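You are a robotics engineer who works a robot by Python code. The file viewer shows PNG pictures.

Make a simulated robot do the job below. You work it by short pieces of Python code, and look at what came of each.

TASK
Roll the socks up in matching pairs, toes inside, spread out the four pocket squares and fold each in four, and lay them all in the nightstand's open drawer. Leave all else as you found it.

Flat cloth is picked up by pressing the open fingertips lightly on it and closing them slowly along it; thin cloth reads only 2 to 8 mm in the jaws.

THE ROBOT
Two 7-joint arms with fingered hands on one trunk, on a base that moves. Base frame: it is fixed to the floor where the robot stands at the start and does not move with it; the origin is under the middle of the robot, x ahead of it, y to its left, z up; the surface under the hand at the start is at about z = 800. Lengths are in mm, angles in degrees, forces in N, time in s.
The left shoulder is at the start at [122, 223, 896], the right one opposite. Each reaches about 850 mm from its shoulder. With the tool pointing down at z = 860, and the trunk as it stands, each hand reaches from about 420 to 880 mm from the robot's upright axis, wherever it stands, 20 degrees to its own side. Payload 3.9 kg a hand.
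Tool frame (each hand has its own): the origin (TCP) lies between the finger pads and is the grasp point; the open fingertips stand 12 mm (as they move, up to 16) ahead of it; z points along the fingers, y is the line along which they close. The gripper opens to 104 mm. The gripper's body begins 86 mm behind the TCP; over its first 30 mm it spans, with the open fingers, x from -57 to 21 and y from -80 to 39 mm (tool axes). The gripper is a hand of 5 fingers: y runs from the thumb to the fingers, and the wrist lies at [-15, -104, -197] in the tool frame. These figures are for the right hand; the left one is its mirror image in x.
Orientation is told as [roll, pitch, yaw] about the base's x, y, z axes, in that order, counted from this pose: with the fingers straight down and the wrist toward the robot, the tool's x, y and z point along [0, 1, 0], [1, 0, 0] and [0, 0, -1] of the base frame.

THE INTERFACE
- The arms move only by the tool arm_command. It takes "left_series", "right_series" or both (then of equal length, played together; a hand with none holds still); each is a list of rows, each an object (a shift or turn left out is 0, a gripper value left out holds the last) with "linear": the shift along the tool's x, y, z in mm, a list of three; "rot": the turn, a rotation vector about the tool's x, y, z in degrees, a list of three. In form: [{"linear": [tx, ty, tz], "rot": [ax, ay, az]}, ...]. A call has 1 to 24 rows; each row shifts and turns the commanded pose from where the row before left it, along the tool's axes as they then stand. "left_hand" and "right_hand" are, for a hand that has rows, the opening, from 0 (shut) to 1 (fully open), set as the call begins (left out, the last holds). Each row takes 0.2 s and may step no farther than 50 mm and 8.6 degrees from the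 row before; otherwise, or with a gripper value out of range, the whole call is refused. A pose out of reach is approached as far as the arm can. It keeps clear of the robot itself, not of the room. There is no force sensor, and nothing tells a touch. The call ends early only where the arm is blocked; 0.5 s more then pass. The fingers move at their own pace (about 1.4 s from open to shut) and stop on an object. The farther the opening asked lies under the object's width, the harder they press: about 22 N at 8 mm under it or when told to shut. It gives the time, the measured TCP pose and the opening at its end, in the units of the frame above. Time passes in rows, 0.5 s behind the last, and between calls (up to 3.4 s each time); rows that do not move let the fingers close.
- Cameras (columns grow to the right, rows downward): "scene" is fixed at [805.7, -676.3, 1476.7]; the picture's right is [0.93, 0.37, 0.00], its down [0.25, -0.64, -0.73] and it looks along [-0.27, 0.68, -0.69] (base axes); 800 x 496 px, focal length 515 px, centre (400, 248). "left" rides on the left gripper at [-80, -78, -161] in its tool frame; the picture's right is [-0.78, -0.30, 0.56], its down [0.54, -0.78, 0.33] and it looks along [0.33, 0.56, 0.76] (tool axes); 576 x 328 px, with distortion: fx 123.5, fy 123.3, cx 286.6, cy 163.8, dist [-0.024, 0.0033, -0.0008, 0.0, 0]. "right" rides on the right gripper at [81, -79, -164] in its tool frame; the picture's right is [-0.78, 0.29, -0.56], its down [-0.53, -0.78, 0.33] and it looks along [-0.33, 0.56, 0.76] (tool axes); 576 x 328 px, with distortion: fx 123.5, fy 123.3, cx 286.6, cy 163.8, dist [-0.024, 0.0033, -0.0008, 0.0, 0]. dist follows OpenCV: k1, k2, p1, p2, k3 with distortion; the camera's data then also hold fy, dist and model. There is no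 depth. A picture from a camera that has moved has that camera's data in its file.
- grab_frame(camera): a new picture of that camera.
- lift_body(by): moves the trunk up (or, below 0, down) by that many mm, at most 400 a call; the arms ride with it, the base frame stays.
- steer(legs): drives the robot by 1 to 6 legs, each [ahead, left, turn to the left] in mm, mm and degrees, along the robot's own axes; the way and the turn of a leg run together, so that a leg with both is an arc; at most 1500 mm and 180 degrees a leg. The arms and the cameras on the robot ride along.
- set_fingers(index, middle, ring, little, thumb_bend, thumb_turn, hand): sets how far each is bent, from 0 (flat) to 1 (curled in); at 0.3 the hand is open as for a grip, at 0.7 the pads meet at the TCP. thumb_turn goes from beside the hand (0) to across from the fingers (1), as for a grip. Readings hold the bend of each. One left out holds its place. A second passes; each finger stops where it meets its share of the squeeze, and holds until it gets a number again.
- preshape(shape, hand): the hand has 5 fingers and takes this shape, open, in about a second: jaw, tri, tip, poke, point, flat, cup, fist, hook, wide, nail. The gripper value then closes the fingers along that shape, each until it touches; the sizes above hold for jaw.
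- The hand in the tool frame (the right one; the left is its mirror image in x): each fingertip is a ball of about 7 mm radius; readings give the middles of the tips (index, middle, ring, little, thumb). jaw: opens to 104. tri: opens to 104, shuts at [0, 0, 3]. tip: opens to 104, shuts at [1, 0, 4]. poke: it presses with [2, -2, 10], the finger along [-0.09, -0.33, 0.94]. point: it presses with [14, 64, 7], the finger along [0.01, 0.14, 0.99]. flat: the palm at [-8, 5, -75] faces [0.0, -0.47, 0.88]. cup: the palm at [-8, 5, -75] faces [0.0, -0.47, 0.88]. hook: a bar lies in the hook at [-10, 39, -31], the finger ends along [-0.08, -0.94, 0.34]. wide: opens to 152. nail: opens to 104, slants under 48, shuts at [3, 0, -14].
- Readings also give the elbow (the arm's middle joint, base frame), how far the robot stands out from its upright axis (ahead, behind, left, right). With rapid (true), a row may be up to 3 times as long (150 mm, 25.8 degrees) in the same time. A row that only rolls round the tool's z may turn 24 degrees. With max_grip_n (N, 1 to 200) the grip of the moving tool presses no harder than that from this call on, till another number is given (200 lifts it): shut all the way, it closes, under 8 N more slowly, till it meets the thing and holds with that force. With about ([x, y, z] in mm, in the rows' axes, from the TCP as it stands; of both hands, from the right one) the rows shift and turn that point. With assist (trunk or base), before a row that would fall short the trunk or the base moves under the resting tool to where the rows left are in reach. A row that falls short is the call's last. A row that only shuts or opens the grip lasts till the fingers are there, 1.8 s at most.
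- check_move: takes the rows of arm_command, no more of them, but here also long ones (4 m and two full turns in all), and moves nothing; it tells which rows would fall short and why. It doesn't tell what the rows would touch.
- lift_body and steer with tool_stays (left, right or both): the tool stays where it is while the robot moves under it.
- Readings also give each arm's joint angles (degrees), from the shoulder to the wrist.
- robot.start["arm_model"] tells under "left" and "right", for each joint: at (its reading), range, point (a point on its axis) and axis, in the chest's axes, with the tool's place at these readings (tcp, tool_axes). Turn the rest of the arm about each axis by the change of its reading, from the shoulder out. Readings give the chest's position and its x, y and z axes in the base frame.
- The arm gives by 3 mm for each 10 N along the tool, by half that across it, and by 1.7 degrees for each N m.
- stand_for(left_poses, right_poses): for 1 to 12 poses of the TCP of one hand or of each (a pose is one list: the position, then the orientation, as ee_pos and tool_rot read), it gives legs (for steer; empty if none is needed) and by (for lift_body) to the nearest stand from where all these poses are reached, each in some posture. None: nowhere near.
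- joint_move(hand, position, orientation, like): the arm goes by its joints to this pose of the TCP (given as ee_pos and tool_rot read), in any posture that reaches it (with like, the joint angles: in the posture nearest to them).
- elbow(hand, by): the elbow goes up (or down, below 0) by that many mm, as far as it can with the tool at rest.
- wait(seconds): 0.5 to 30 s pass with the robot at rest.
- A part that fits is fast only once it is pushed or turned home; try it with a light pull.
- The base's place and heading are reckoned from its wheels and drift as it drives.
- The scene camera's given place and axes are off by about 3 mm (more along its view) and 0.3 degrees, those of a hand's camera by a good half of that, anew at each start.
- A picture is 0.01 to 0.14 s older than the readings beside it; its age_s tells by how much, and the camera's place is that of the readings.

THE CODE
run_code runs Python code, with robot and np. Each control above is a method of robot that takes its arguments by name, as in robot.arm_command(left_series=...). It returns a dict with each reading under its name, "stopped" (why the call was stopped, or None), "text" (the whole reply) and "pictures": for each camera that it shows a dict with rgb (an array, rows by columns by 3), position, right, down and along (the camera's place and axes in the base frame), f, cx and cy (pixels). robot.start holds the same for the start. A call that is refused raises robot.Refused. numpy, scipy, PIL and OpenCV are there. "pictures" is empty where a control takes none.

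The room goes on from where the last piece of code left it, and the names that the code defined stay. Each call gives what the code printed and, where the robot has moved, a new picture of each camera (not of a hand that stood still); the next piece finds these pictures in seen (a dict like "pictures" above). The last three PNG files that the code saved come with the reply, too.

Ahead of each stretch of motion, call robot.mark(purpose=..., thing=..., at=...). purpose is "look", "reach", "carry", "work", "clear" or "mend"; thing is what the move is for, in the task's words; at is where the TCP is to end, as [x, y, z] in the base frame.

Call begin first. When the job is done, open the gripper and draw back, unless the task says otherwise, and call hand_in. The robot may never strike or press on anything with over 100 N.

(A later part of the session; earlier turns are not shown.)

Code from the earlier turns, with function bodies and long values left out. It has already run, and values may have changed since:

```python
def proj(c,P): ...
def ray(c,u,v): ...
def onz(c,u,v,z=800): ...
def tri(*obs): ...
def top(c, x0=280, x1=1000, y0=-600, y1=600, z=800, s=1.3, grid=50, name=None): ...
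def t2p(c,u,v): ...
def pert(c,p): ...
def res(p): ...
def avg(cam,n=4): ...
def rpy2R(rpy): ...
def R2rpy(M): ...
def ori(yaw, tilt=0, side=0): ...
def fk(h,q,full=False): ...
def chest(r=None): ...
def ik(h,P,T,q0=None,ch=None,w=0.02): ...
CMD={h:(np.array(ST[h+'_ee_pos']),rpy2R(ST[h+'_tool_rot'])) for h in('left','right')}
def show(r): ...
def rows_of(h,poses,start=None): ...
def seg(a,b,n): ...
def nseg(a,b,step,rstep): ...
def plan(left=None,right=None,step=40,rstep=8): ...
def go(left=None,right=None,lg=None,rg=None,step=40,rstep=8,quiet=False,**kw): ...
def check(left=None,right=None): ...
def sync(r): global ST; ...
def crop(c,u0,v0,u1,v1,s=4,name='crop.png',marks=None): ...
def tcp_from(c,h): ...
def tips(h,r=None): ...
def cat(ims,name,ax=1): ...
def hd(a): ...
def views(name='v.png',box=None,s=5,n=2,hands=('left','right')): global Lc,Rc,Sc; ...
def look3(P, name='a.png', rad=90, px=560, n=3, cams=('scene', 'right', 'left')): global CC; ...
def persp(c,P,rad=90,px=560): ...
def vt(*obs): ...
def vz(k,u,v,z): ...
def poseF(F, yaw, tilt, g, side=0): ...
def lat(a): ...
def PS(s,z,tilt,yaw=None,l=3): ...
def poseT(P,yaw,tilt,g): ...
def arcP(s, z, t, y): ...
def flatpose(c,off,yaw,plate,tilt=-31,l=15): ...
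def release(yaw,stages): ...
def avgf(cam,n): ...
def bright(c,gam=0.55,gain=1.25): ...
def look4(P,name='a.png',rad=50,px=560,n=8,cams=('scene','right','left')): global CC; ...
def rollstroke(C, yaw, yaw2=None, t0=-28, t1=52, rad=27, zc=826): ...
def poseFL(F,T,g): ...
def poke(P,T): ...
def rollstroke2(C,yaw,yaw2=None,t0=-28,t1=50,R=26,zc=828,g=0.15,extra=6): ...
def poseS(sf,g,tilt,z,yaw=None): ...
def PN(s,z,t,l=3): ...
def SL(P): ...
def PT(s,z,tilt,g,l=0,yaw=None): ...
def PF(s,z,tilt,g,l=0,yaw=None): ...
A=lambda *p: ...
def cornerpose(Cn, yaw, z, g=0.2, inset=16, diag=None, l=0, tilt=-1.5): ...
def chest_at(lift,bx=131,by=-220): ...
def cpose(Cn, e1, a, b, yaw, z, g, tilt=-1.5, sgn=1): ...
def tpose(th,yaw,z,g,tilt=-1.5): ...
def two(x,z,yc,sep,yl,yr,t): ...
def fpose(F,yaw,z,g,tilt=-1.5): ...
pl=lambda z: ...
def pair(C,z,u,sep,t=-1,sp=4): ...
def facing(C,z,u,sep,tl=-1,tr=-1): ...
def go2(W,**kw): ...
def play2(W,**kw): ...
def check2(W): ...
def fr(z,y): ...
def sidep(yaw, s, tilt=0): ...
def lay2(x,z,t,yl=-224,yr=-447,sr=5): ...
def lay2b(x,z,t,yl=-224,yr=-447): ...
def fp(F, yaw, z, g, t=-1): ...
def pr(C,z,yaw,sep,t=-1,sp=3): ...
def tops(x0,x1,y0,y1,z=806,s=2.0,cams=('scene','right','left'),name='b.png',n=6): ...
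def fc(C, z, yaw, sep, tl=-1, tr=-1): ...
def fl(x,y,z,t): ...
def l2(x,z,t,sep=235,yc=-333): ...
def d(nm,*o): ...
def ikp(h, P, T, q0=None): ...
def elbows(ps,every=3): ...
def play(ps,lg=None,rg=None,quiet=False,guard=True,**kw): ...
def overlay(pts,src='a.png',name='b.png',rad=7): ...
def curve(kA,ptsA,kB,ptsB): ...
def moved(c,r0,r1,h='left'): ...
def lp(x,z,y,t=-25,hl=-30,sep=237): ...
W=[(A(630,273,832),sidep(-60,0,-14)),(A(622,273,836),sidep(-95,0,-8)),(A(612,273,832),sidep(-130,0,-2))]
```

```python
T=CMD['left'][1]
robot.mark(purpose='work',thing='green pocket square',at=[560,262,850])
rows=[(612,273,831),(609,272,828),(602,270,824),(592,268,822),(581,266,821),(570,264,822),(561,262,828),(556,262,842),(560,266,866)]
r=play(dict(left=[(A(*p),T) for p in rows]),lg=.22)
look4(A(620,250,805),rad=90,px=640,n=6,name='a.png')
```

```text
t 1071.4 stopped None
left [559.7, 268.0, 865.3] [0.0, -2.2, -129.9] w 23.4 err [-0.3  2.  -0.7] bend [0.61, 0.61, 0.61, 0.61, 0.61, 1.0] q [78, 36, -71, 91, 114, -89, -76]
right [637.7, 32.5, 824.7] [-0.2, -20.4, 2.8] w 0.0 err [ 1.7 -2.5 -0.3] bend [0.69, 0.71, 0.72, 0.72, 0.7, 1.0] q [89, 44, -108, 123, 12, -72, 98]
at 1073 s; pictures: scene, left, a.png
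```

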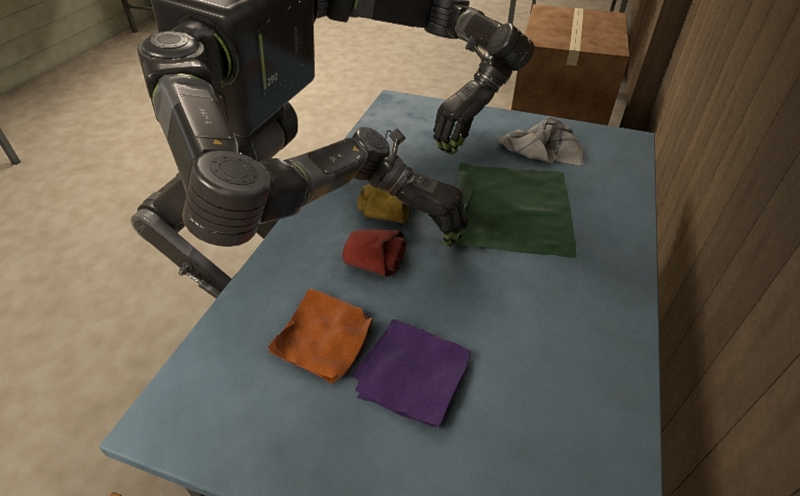

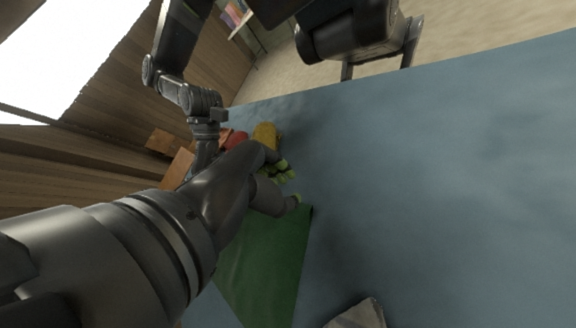

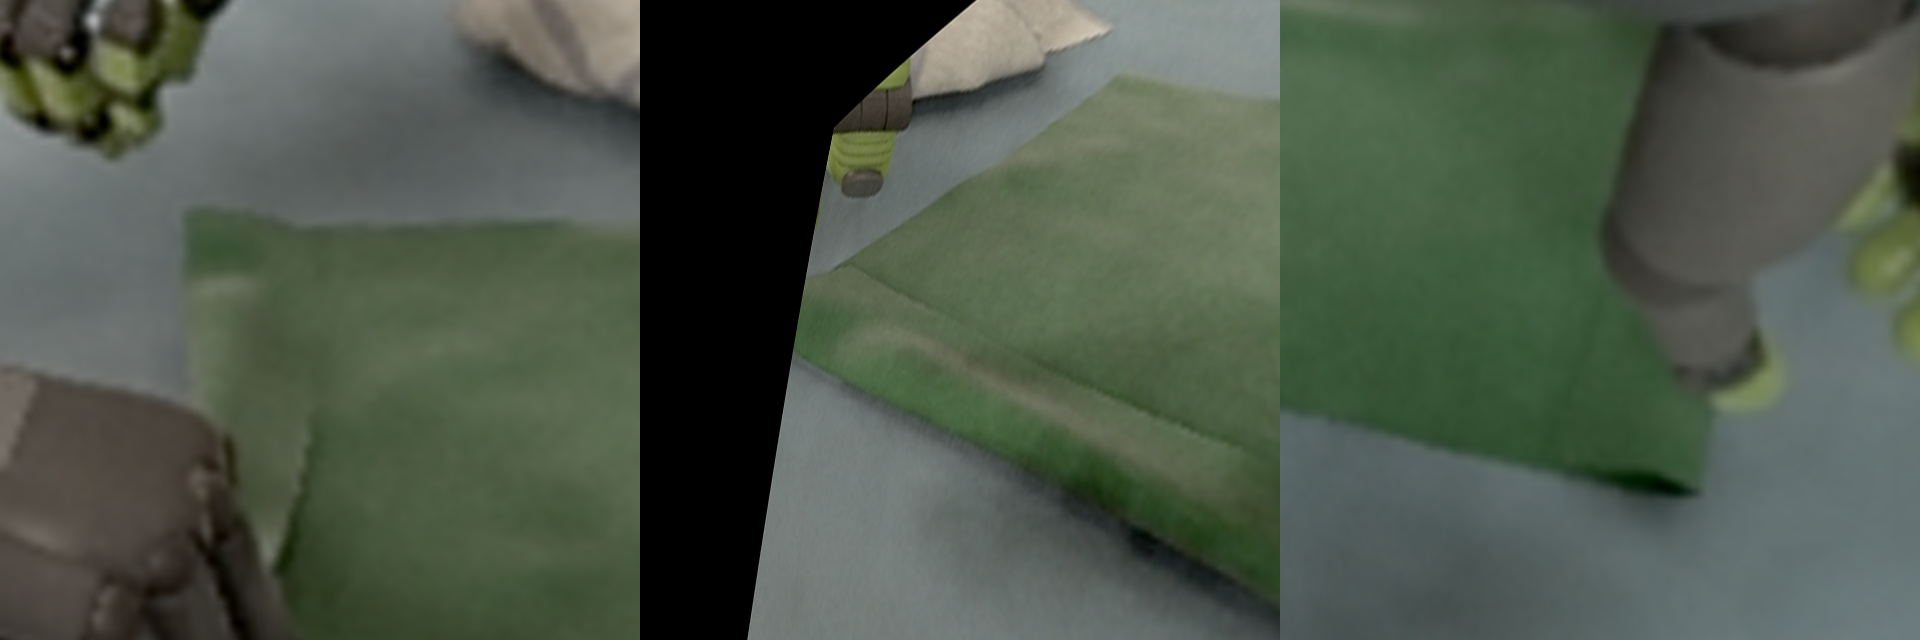

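```python
robot.mark(purpose='clear',thing='green pocket square',at=[625,40,905])
R0r=CMD['right']
r=play(dict(right=[(R0r[0]+A(dx,dy,dz),R0r[1]) for dx,dy,dz in ((-3,0,4),(-10,1,10),(-20,2,12),(-28,3,8))]),quiet=True)
R0r=CMD['right'];L0=CMD['left']
rows=[(-1,0,-1),(-4,-1,-2),(-9,-2,0),(-15,-4,4),(-20,-6,12),(-22,-8,26),(-18,-8,44),(-6,-6,62),(12,-2,76)]
Rs=[(R0r[0]+A(*p),R0r[1]) for p in rows]
Ls=seg(L0,(A(600,290,895),ori(-62,-2)),len(rows))
r=play(dict(left=Ls,right=Rs),rg=.22)
top(bright(avgf('scene',6)),500,900,-20,380,z=803,s=2,grid=20,name='a.png')
top(bright(avgf('right',6)),500,900,-20,380,z=803,s=2,grid=20,name='b.png')
```

```text
t 1077.2 stopped None
left [600.1, 292.4, 894.8] [-0.2, -2.4, -62.2] w 23.4 err [ 0.1  2.4 -0.2] bend [0.61, 0.61, 0.61, 0.61, 0.61, 1.0] q [80, 54, -72, 112, 87, -58, -6]
right [620.8, 34.3, 908.8] [-0.3, -20.3, 2.8] w 22.4 err [ 0.8 -1.7 -0.2] bend [0.61, 0.61, 0.61, 0.61, 0.61, 1.0] q [98, 47, -102, 131, 26, -78, 93]
at 1077 s; pictures: scene, right, left, a.png, b.png
```

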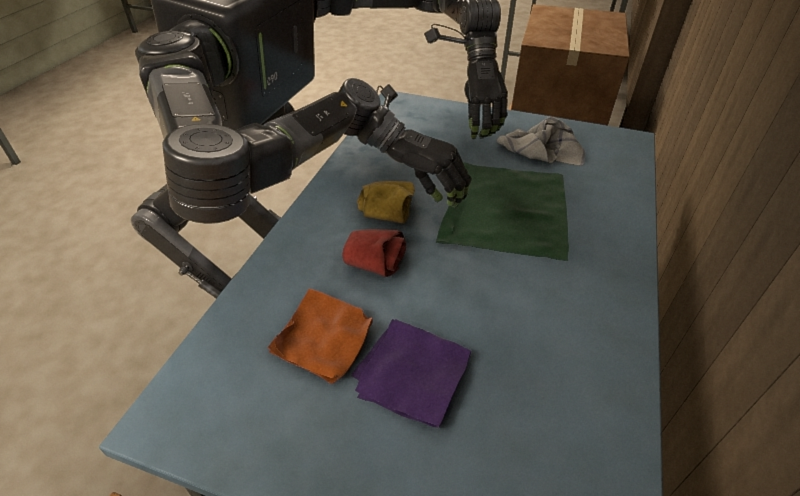

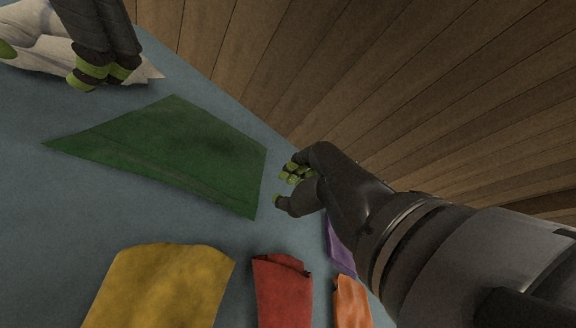

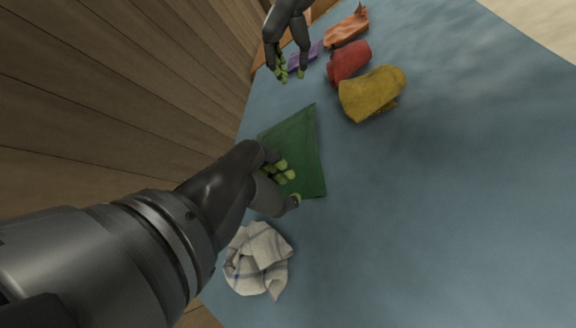

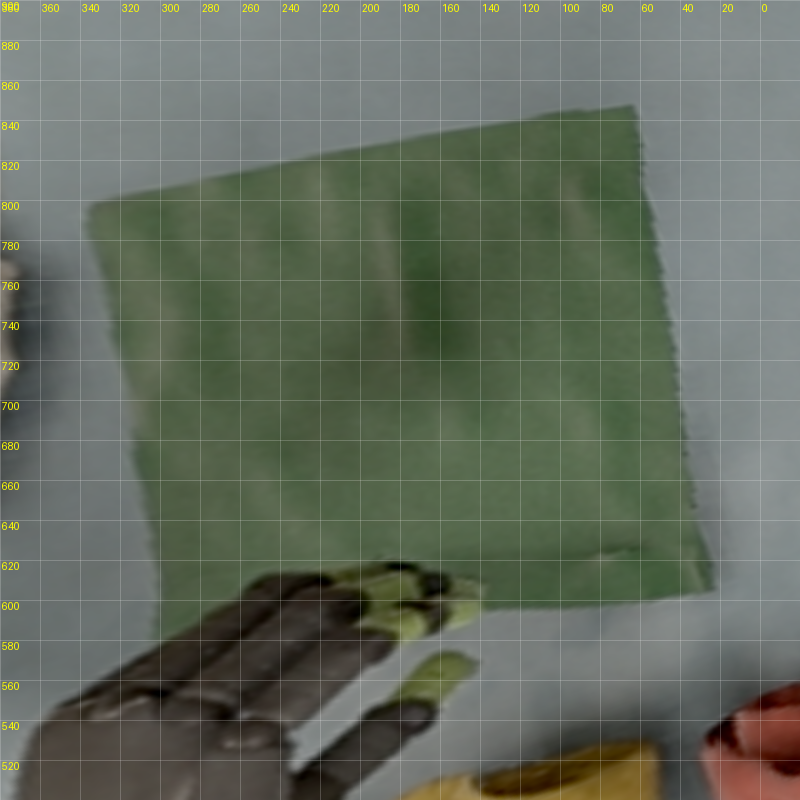

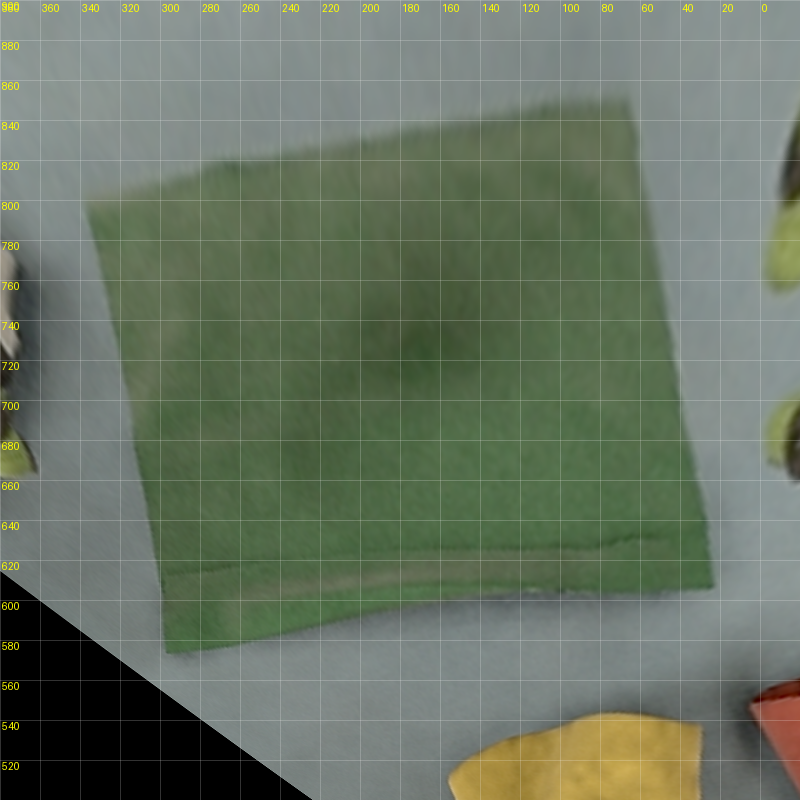

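```python
C=(689.5,176);yw=10;sep=222
robot.mark(purpose='reach',thing='green pocket square',at=[689.5,176,811])
W=[((A(645,288,885),ori(-25,-1)),(A(675,52,885),ori(9,-8))),pr(C,850,yw,sep),pr(C,824,yw,sep),pr(C,811.0,yw,sep)]
if check2(W):
    r=go2(W,lg=.58,rg=.58,step=[30,22,13,6.5],rstep=8,quiet=True)
    robot.mark(purpose='work',thing='green pocket square',at=[689.5,176,965])
    r=play2([pr(C,811.0,yw,sep)]*7,lg=0,rg=0,max_grip_n=7,quiet=True)
    top(bright(avgf('scene',4)),540,880,-20,380,z=803,s=2,grid=20,name='a.png')
    top(bright(avgf('right',4)),540,880,-20,380,z=803,s=2,grid=20,name='b.png')
    top(bright(avgf('left',4)),540,880,-20,380,z=803,s=2,grid=20,name='c.png')
    print(tips('left').round(),tips('right').round())
```

```text
every row is in reach
left fingertips at the last pose, as now bent (base frame): [[690.0, 283.0, 807.0], [688.0, 300.0, 807.0], [686.0, 316.0, 811.0], [686.0, 331.0, 823.0], [651.0, 284.0, 807.0]]
right fingertips at the last pose, as now bent (base frame): [[728.0, 75.0, 807.0], [731.0, 58.0, 807.0], [735.0, 42.0, 811.0], [740.0, 27.0, 825.0], [692.0, 60.0, 807.0]]
[[671. 280. 809.]
 [673. 299. 809.]
 [673. 314. 812.]
 [675. 331. 825.]
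 [651. 284. 809.]] [[712.  71. 809.]
 [718.  55. 808.]
 [720.  38. 813.]
 [725.  25. 825.]
 [694.  61. 809.]]
at 1084 s; pictures: scene, right, left, a.png, b.png, c.png
```

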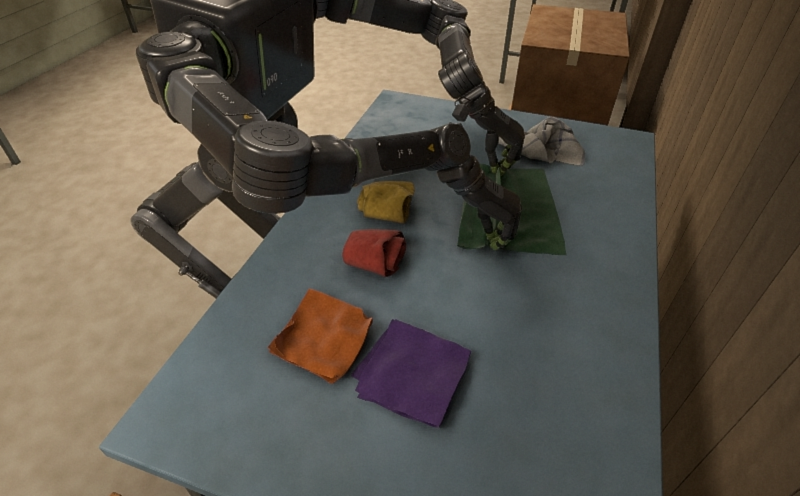

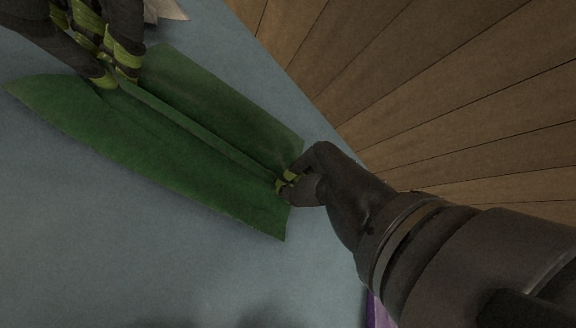

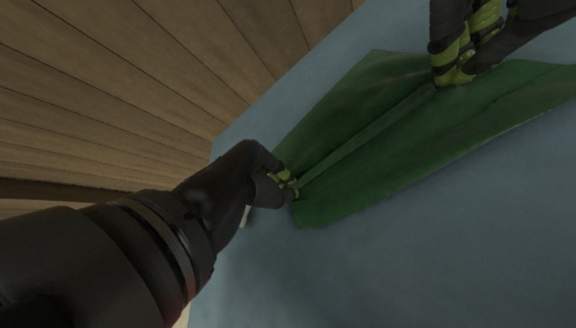

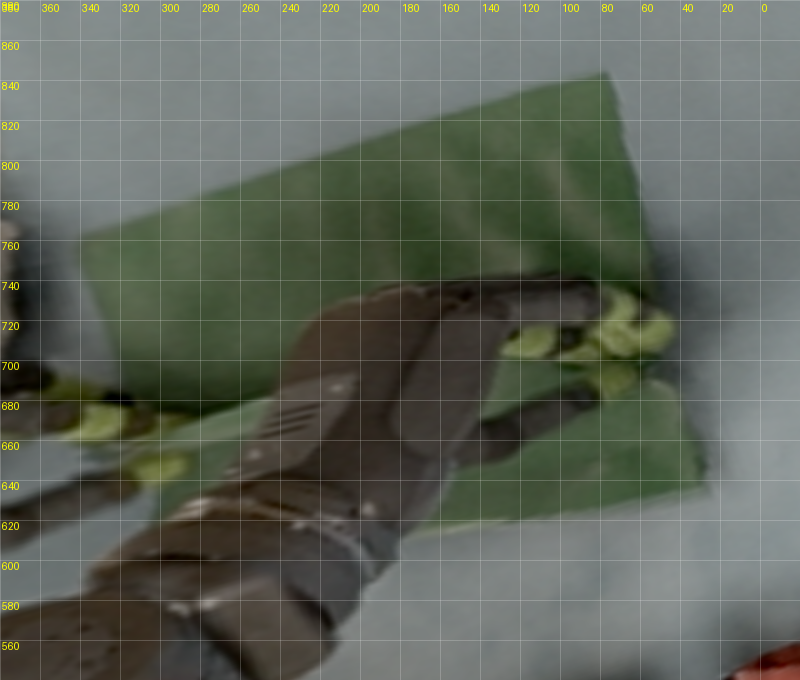

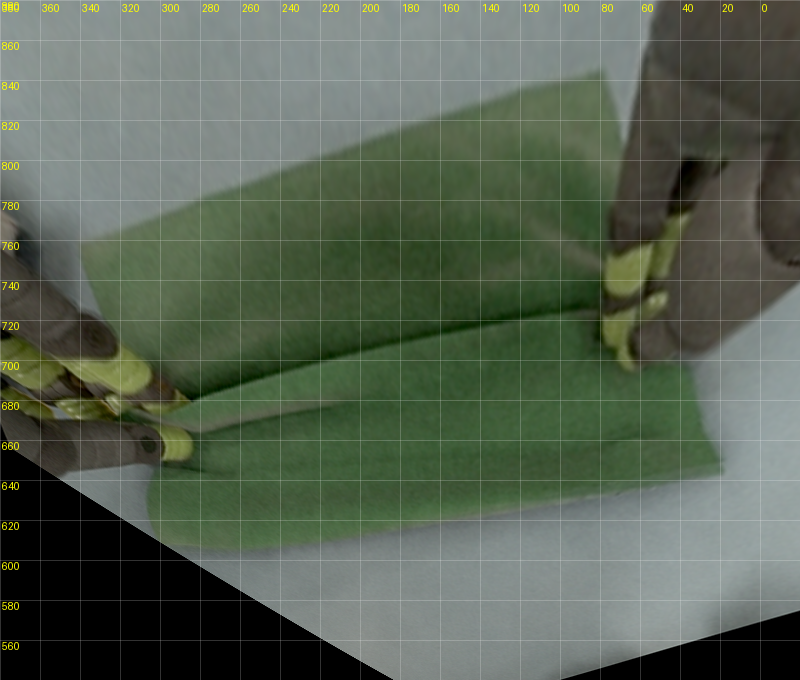

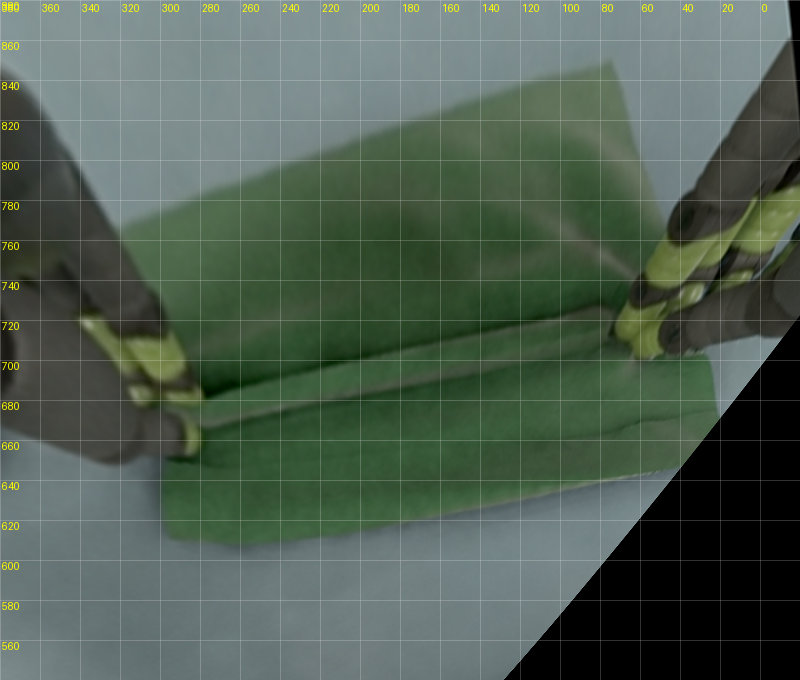

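```python
robot.mark(purpose='mend',thing='green pocket square',at=[726,71,811])
Pr=CMD['right'][0]; h=A(*hd(13)[:2],0); T=ori(13,1.2)
rows=[(Pr+h*2+A(0,0,4),ori(13,-1)),(Pr+h*8+A(0,0,7),ori(13,0)),(Pr+h*15+A(0,0,7),T),(Pr+h*19+A(0,0,5),T),(Pr+h*19+A(0,0,0),T),(Pr+h*19+A(0,0,0),T)]
r=play(dict(right=rows),rg=.38,quiet=True); print(tips('right').round(1))
r=play(dict(right=[(Pr+h*s,T) for s in (18,16,14,12,10,9,8,8,8,8)]),rg=0,max_grip_n=7); print(tips('right').round(1),tips('left').round(1))
top(bright(avgf('scene',4)),540,880,-20,380,z=803,s=2,grid=20,name='a.png')
top(bright(avgf('right',4)),540,880,-20,380,z=803,s=2,grid=20,name='b.png')
top(bright(avgf('left',4)),540,880,-20,380,z=803,s=2,grid=20,name='c.png')
```

```text
[[753.2  81.1 808.1]
 [757.8  65.4 808. ]
 [761.5  47.5 811.7]
 [767.4  32.4 825.3]
 [702.5  62.8 810.1]]
t 1088.6 stopped None
left [669.8, 286.6, 813.2] [-0.3, -1.1, 7.0] w 0.0 err [-0.4  1.3  2.2] bend [0.71, 0.72, 0.72, 0.72, 0.7, 1.0] q [75, 36, -80, 106, 36, -83, 78]
right [718.3, 66.8, 813.2] [-0.3, 0.9, 12.7] w 0.0 err [ 1.7 -1.7  2.2] bend [0.7, 0.71, 0.72, 0.72, 0.7, 1.0] q [95, 31, -104, 91, 56, -54, 61]
[[718.9  73.1 810.1]
 [720.4  56.  809.6]
 [724.6  40.7 812.2]
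 [728.5  25.9 825.9]
 [707.1  64.2 809.5]] [[672.5 280.5 809.6]
 [668.5 297.5 809.1]
 [665.7 313.1 811.9]
 [666.1 327.5 825.2]
 [659.2 284.9 808.4]]
at 1089 s; pictures: scene, right, a.png, b.png, c.png
```

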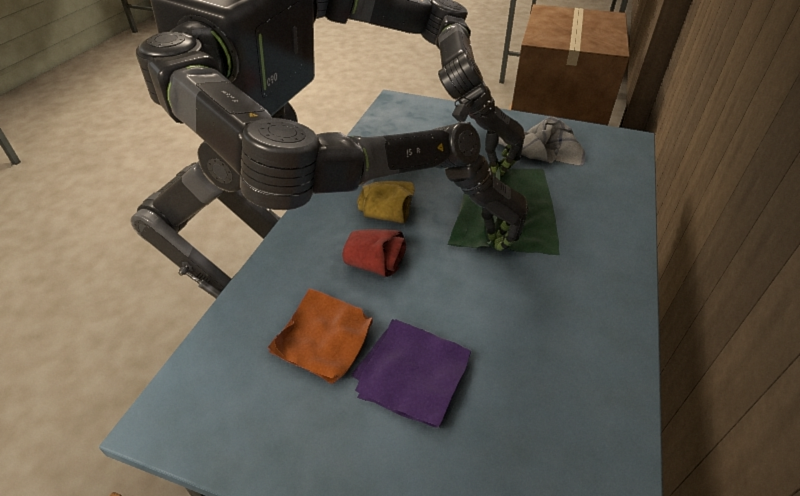

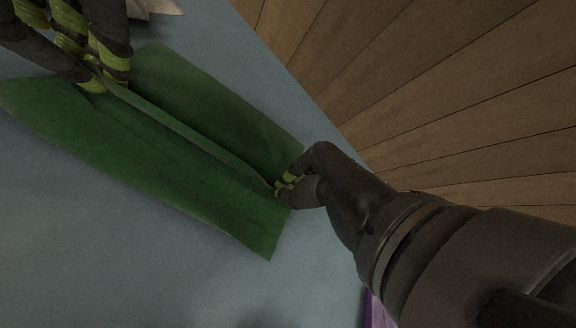

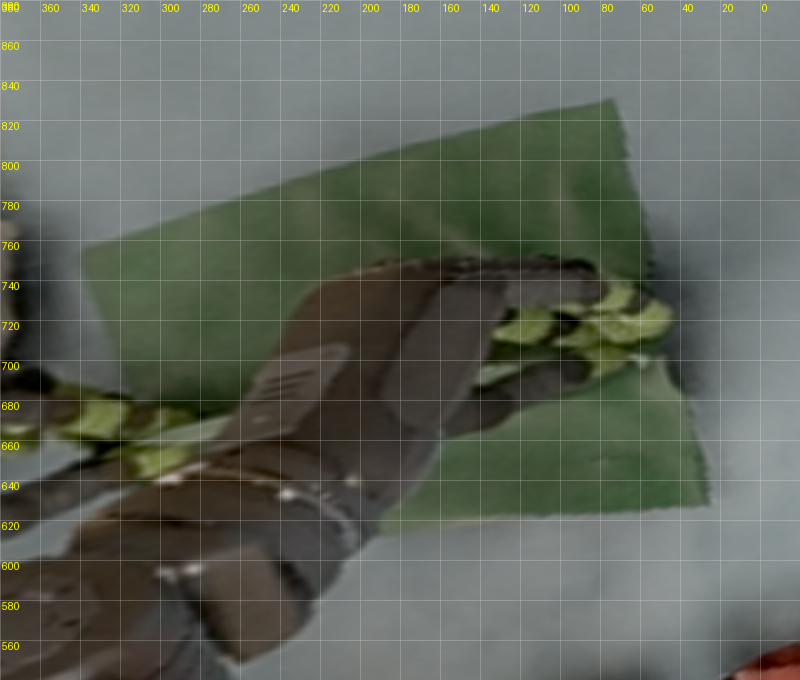

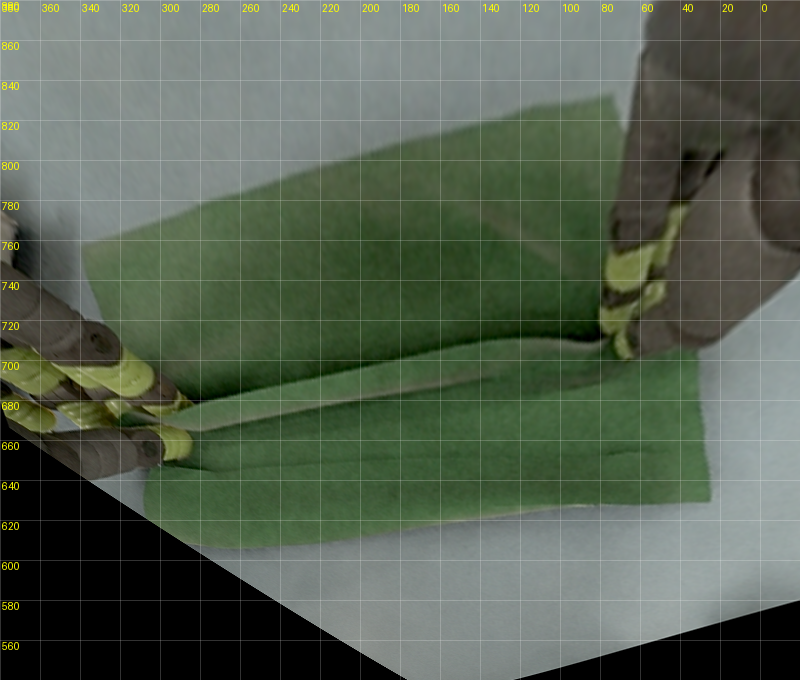

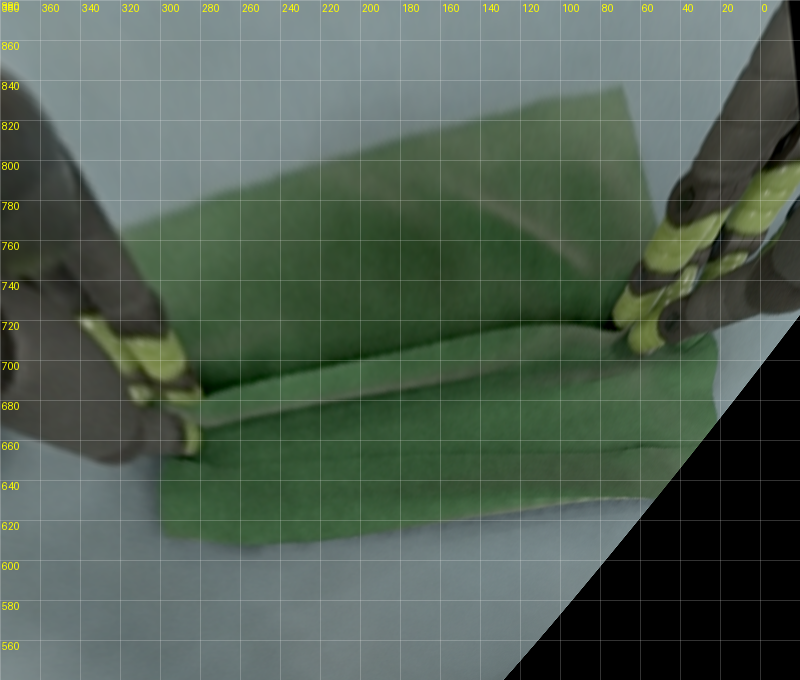

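```python
robot.mark(purpose='work',thing='green pocket square',at=[689.5,176,965])
L0,R0r=CMD['left'],CMD['right']
r=play2([((L0[0]+A(0,0,dz),L0[1]),(R0r[0]+A(0,0,dz),R0r[1])) for dz in (4,8,13,20,30,42)])
```

```text
t 1091.1 stopped None
left [671.1, 286.6, 852.0] [-0.1, -1.1, 7.0] w 0.0 err [ 0.9  1.3 -1. ] bend [0.7, 0.72, 0.72, 0.72, 0.7, 1.0] q [79, 36, -78, 108, 40, -86, 77]
right [718.4, 66.5, 853.3] [-0.3, 1.0, 12.6] w 0.0 err [ 1.8 -2.   0.3] bend [0.7, 0.71, 0.72, 0.72, 0.7, 1.0] q [99, 32, -103, 93, 61, -56, 59]
at 1091 s; pictures: scene, right, left
```

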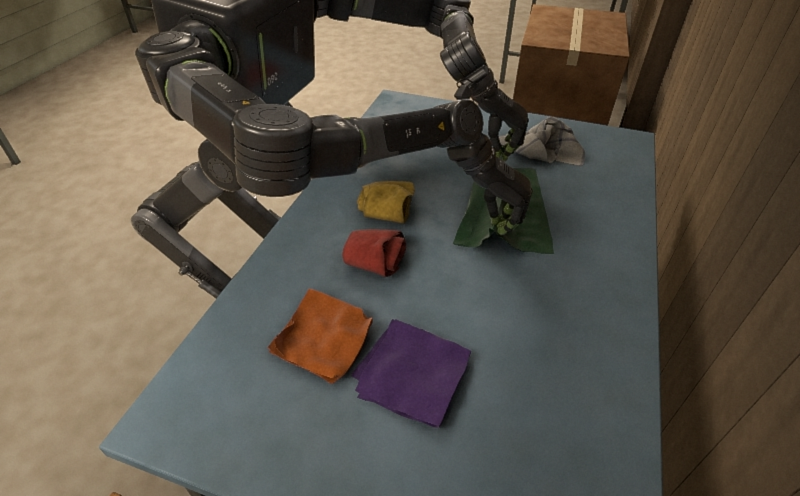

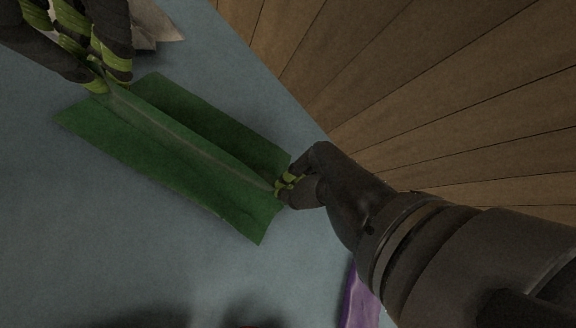

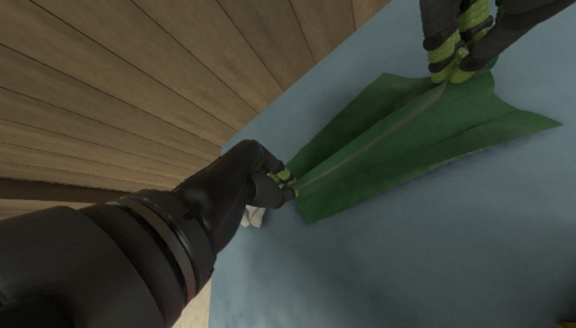

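```python
sep=222
r=go2([pr((690,172),905,9,sep),pr((685,160),965,3,sep)],step=22); robot.wait(seconds=.8)
look4(A(680,160,890),rad=170,px=640,n=6)
```

```text
t 1094.2 stopped None
left [679.5, 272.2, 964.6] [-0.1, -0.8, 0.0] w 0.0 err [ 0.3  1.4 -0.4] bend [0.7, 0.72, 0.72, 0.72, 0.7, 1.0] q [90, 34, -71, 106, 54, -91, 66]
right [691.2, 47.8, 965.0] [-0.2, -1.3, 5.9] w 0.0 err [ 0.4 -1.4  0. ] bend [0.7, 0.71, 0.72, 0.72, 0.7, 1.0] q [110, 37, -98, 102, 67, -69, 65]
at 1097 s; pictures: scene, right, left, a.png
```

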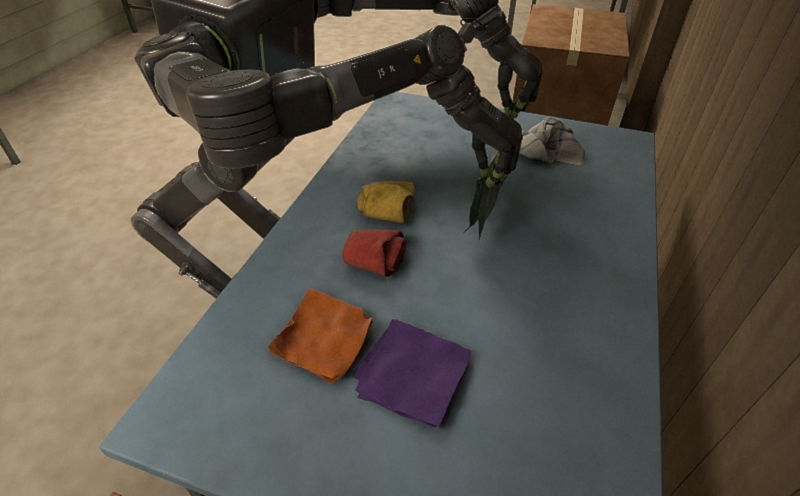

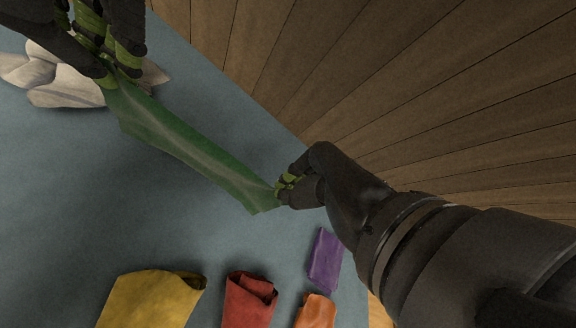

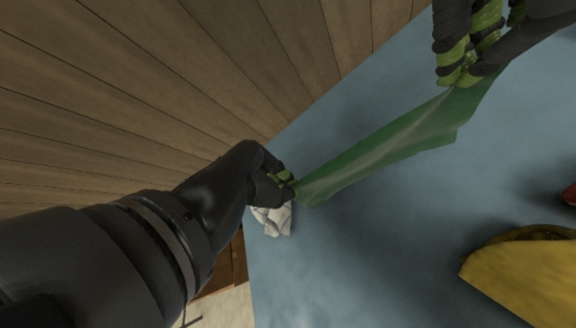

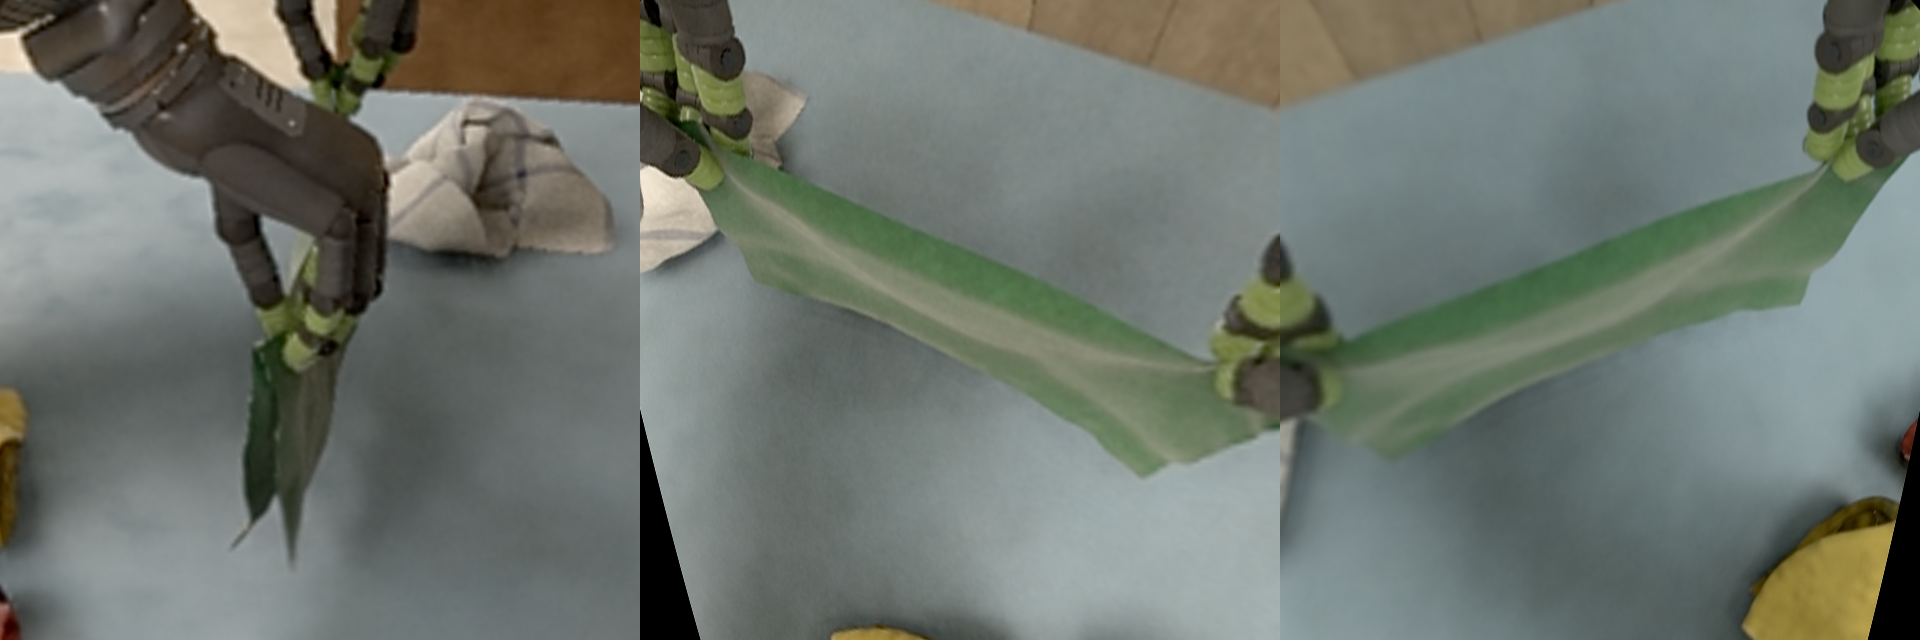

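```python
W=[pr((640,150),960,1,sep,5),pr((610,145),952,0,sep,6),pr((606,145),935,0,sep,6),pr((620,145),912,0,sep,6),pr((675,145),893,0,sep,6),pr((718,145),858,0,sep,6),pr((748,145),826,0,sep,6)]
if check2(W):
    robot.mark(purpose='work',thing='green pocket square',at=[748,145,826])
    r=go2(W,step=[22,17,12,14,20,20,16])
    top(bright(avgf('scene',4)),560,820,-30,320,z=803,s=2.4,grid=20,name='a.png')
    top(bright(avgf('right',4)),560,820,-30,320,z=803,s=2.4,grid=20,name='b.png')
    top(bright(avgf('left',4)),560,820,-30,320,z=803,s=2.4,grid=20,name='c.png')
```

```text
every row is in reach
left fingertips at the last pose, as now bent (base frame): [[751.0, 251.0, 821.0], [749.0, 268.0, 821.0], [750.0, 284.0, 824.0], [754.0, 299.0, 837.0], [738.0, 258.0, 822.0]]
right fingertips at the last pose, as now bent (base frame): [[750.0, 38.0, 822.0], [750.0, 21.0, 822.0], [751.0, 5.0, 826.0], [754.0, -10.0, 838.0], [739.0, 31.0, 823.0]]
t 1105.6 stopped None
left [748.2, 257.3, 824.8] [-0.1, 6.0, -3.0] w 0.0 err [ 0.2  1.3 -1.2] bend [0.7, 0.72, 0.72, 0.72, 0.7, 1.0] q [80, 25, -78, 80, 50, -74, 54]
right [749.5, 31.1, 825.8] [-0.3, 5.7, 2.7] w 0.0 err [ 1.5 -2.9 -0.2] bend [0.7, 0.71, 0.72, 0.72, 0.7, 1.0] q [97, 29, -104, 81, 66, -58, 59]
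at 1106 s; pictures: scene, right, left, a.png, b.png, c.png
```

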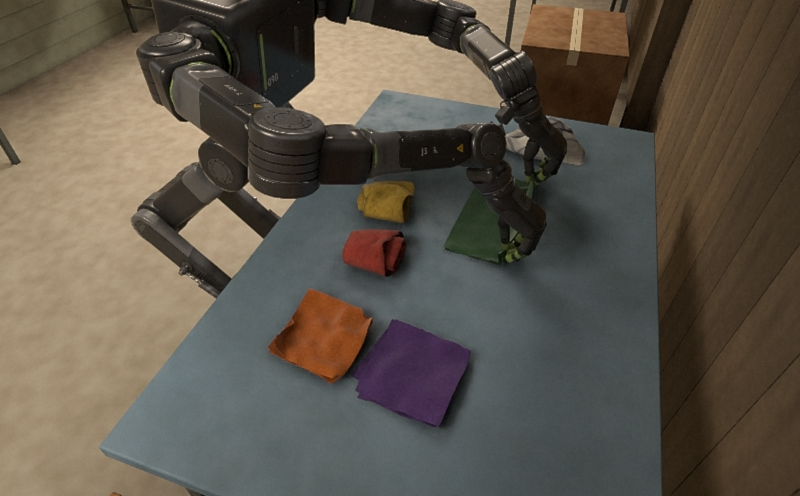

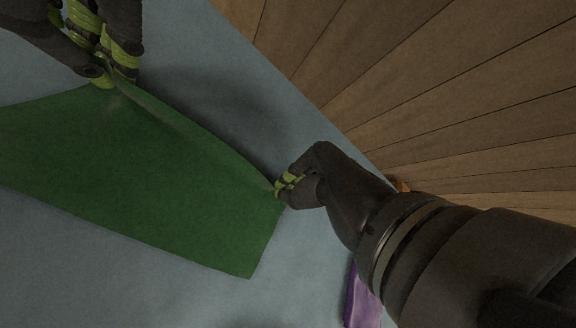

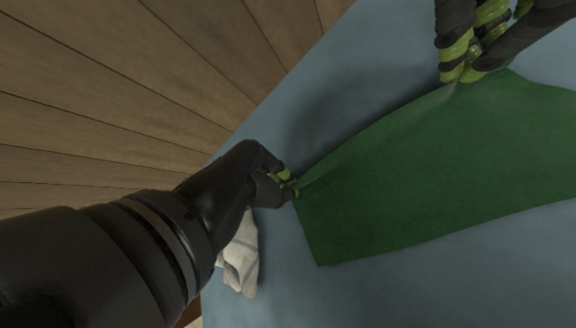

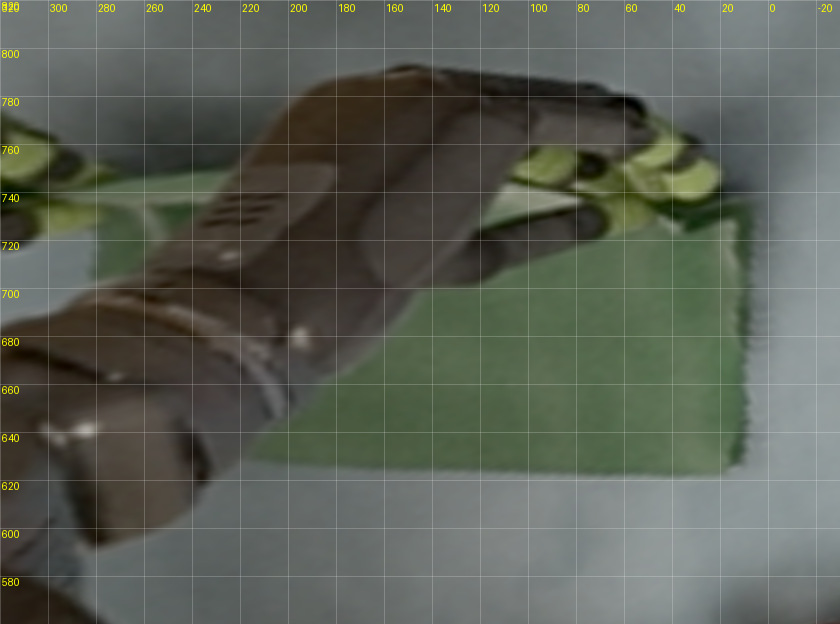

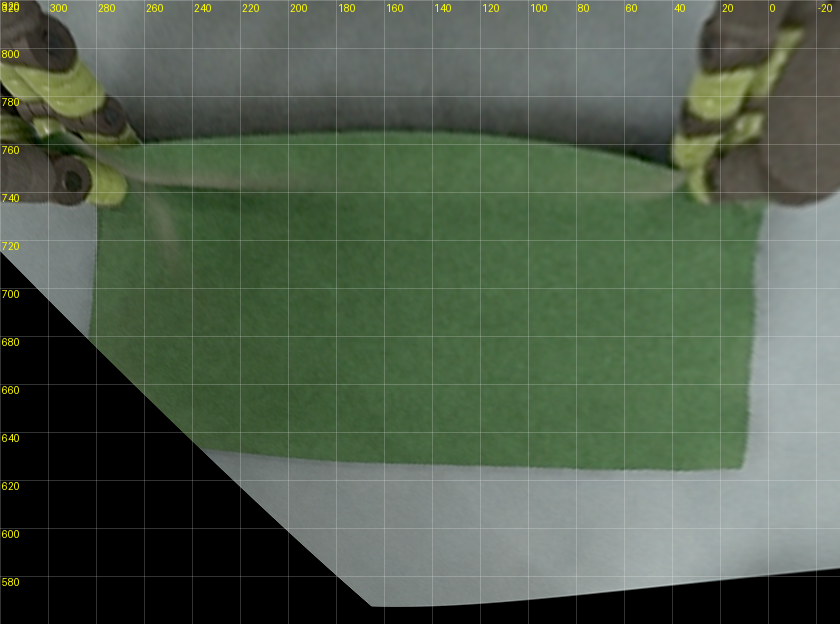

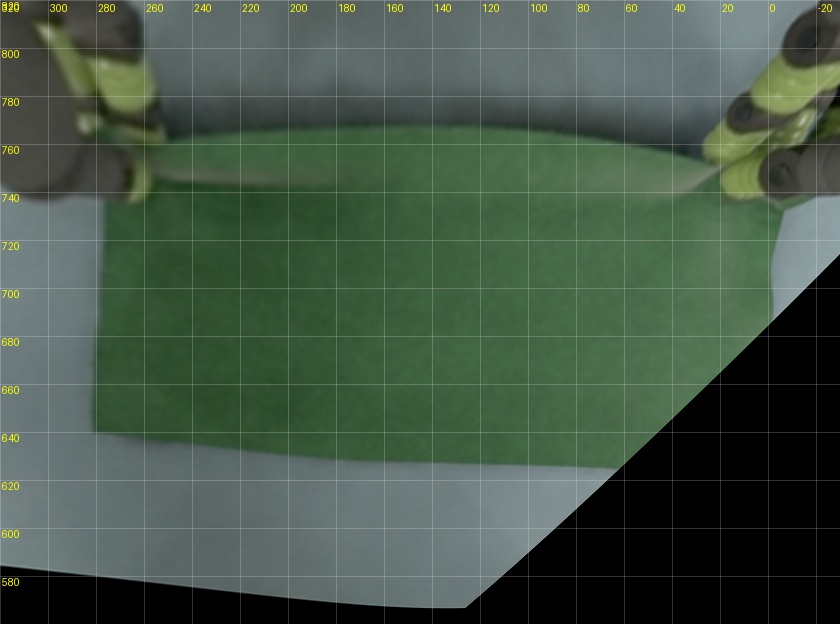

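```python
robot.mark(purpose='clear',thing='green pocket square',at=[755,145,895])
r=play2([pr((748+dx,145),826+dz,0,sep,6-dt) for dx,dz,dt in ((1,1,0),(4,3,0),(8,7,0),(12,14,1),(15,26,2),(15,45,4),(8,68,6))],lg=.3,rg=.3)
top(bright(avgf('scene',4)),560,820,-30,320,z=805,s=2.4,grid=20,name='a.png')
top(bright(avgf('right',4)),560,820,-30,320,z=805,s=2.4,grid=20,name='b.png')
top(bright(avgf('left',4)),560,820,-30,320,z=805,s=2.4,grid=20,name='c.png')
```

```text
t 1107.9 stopped None
left [756.8, 258.3, 893.0] [0.0, -0.2, -3.1] w 30.7 err [ 0.8  2.3 -1. ] bend [0.58, 0.58, 0.57, 0.58, 0.58, 1.0] q [85, 27, -75, 86, 49, -77, 55]
right [757.5, 31.5, 893.7] [-0.4, -0.1, 2.7] w 31.7 err [ 1.5 -2.5 -0.3] bend [0.58, 0.58, 0.58, 0.58, 0.58, 1.0] q [103, 31, -102, 86, 64, -60, 61]
at 1108 s; pictures: scene, right, left, a.png, b.png, c.png
```

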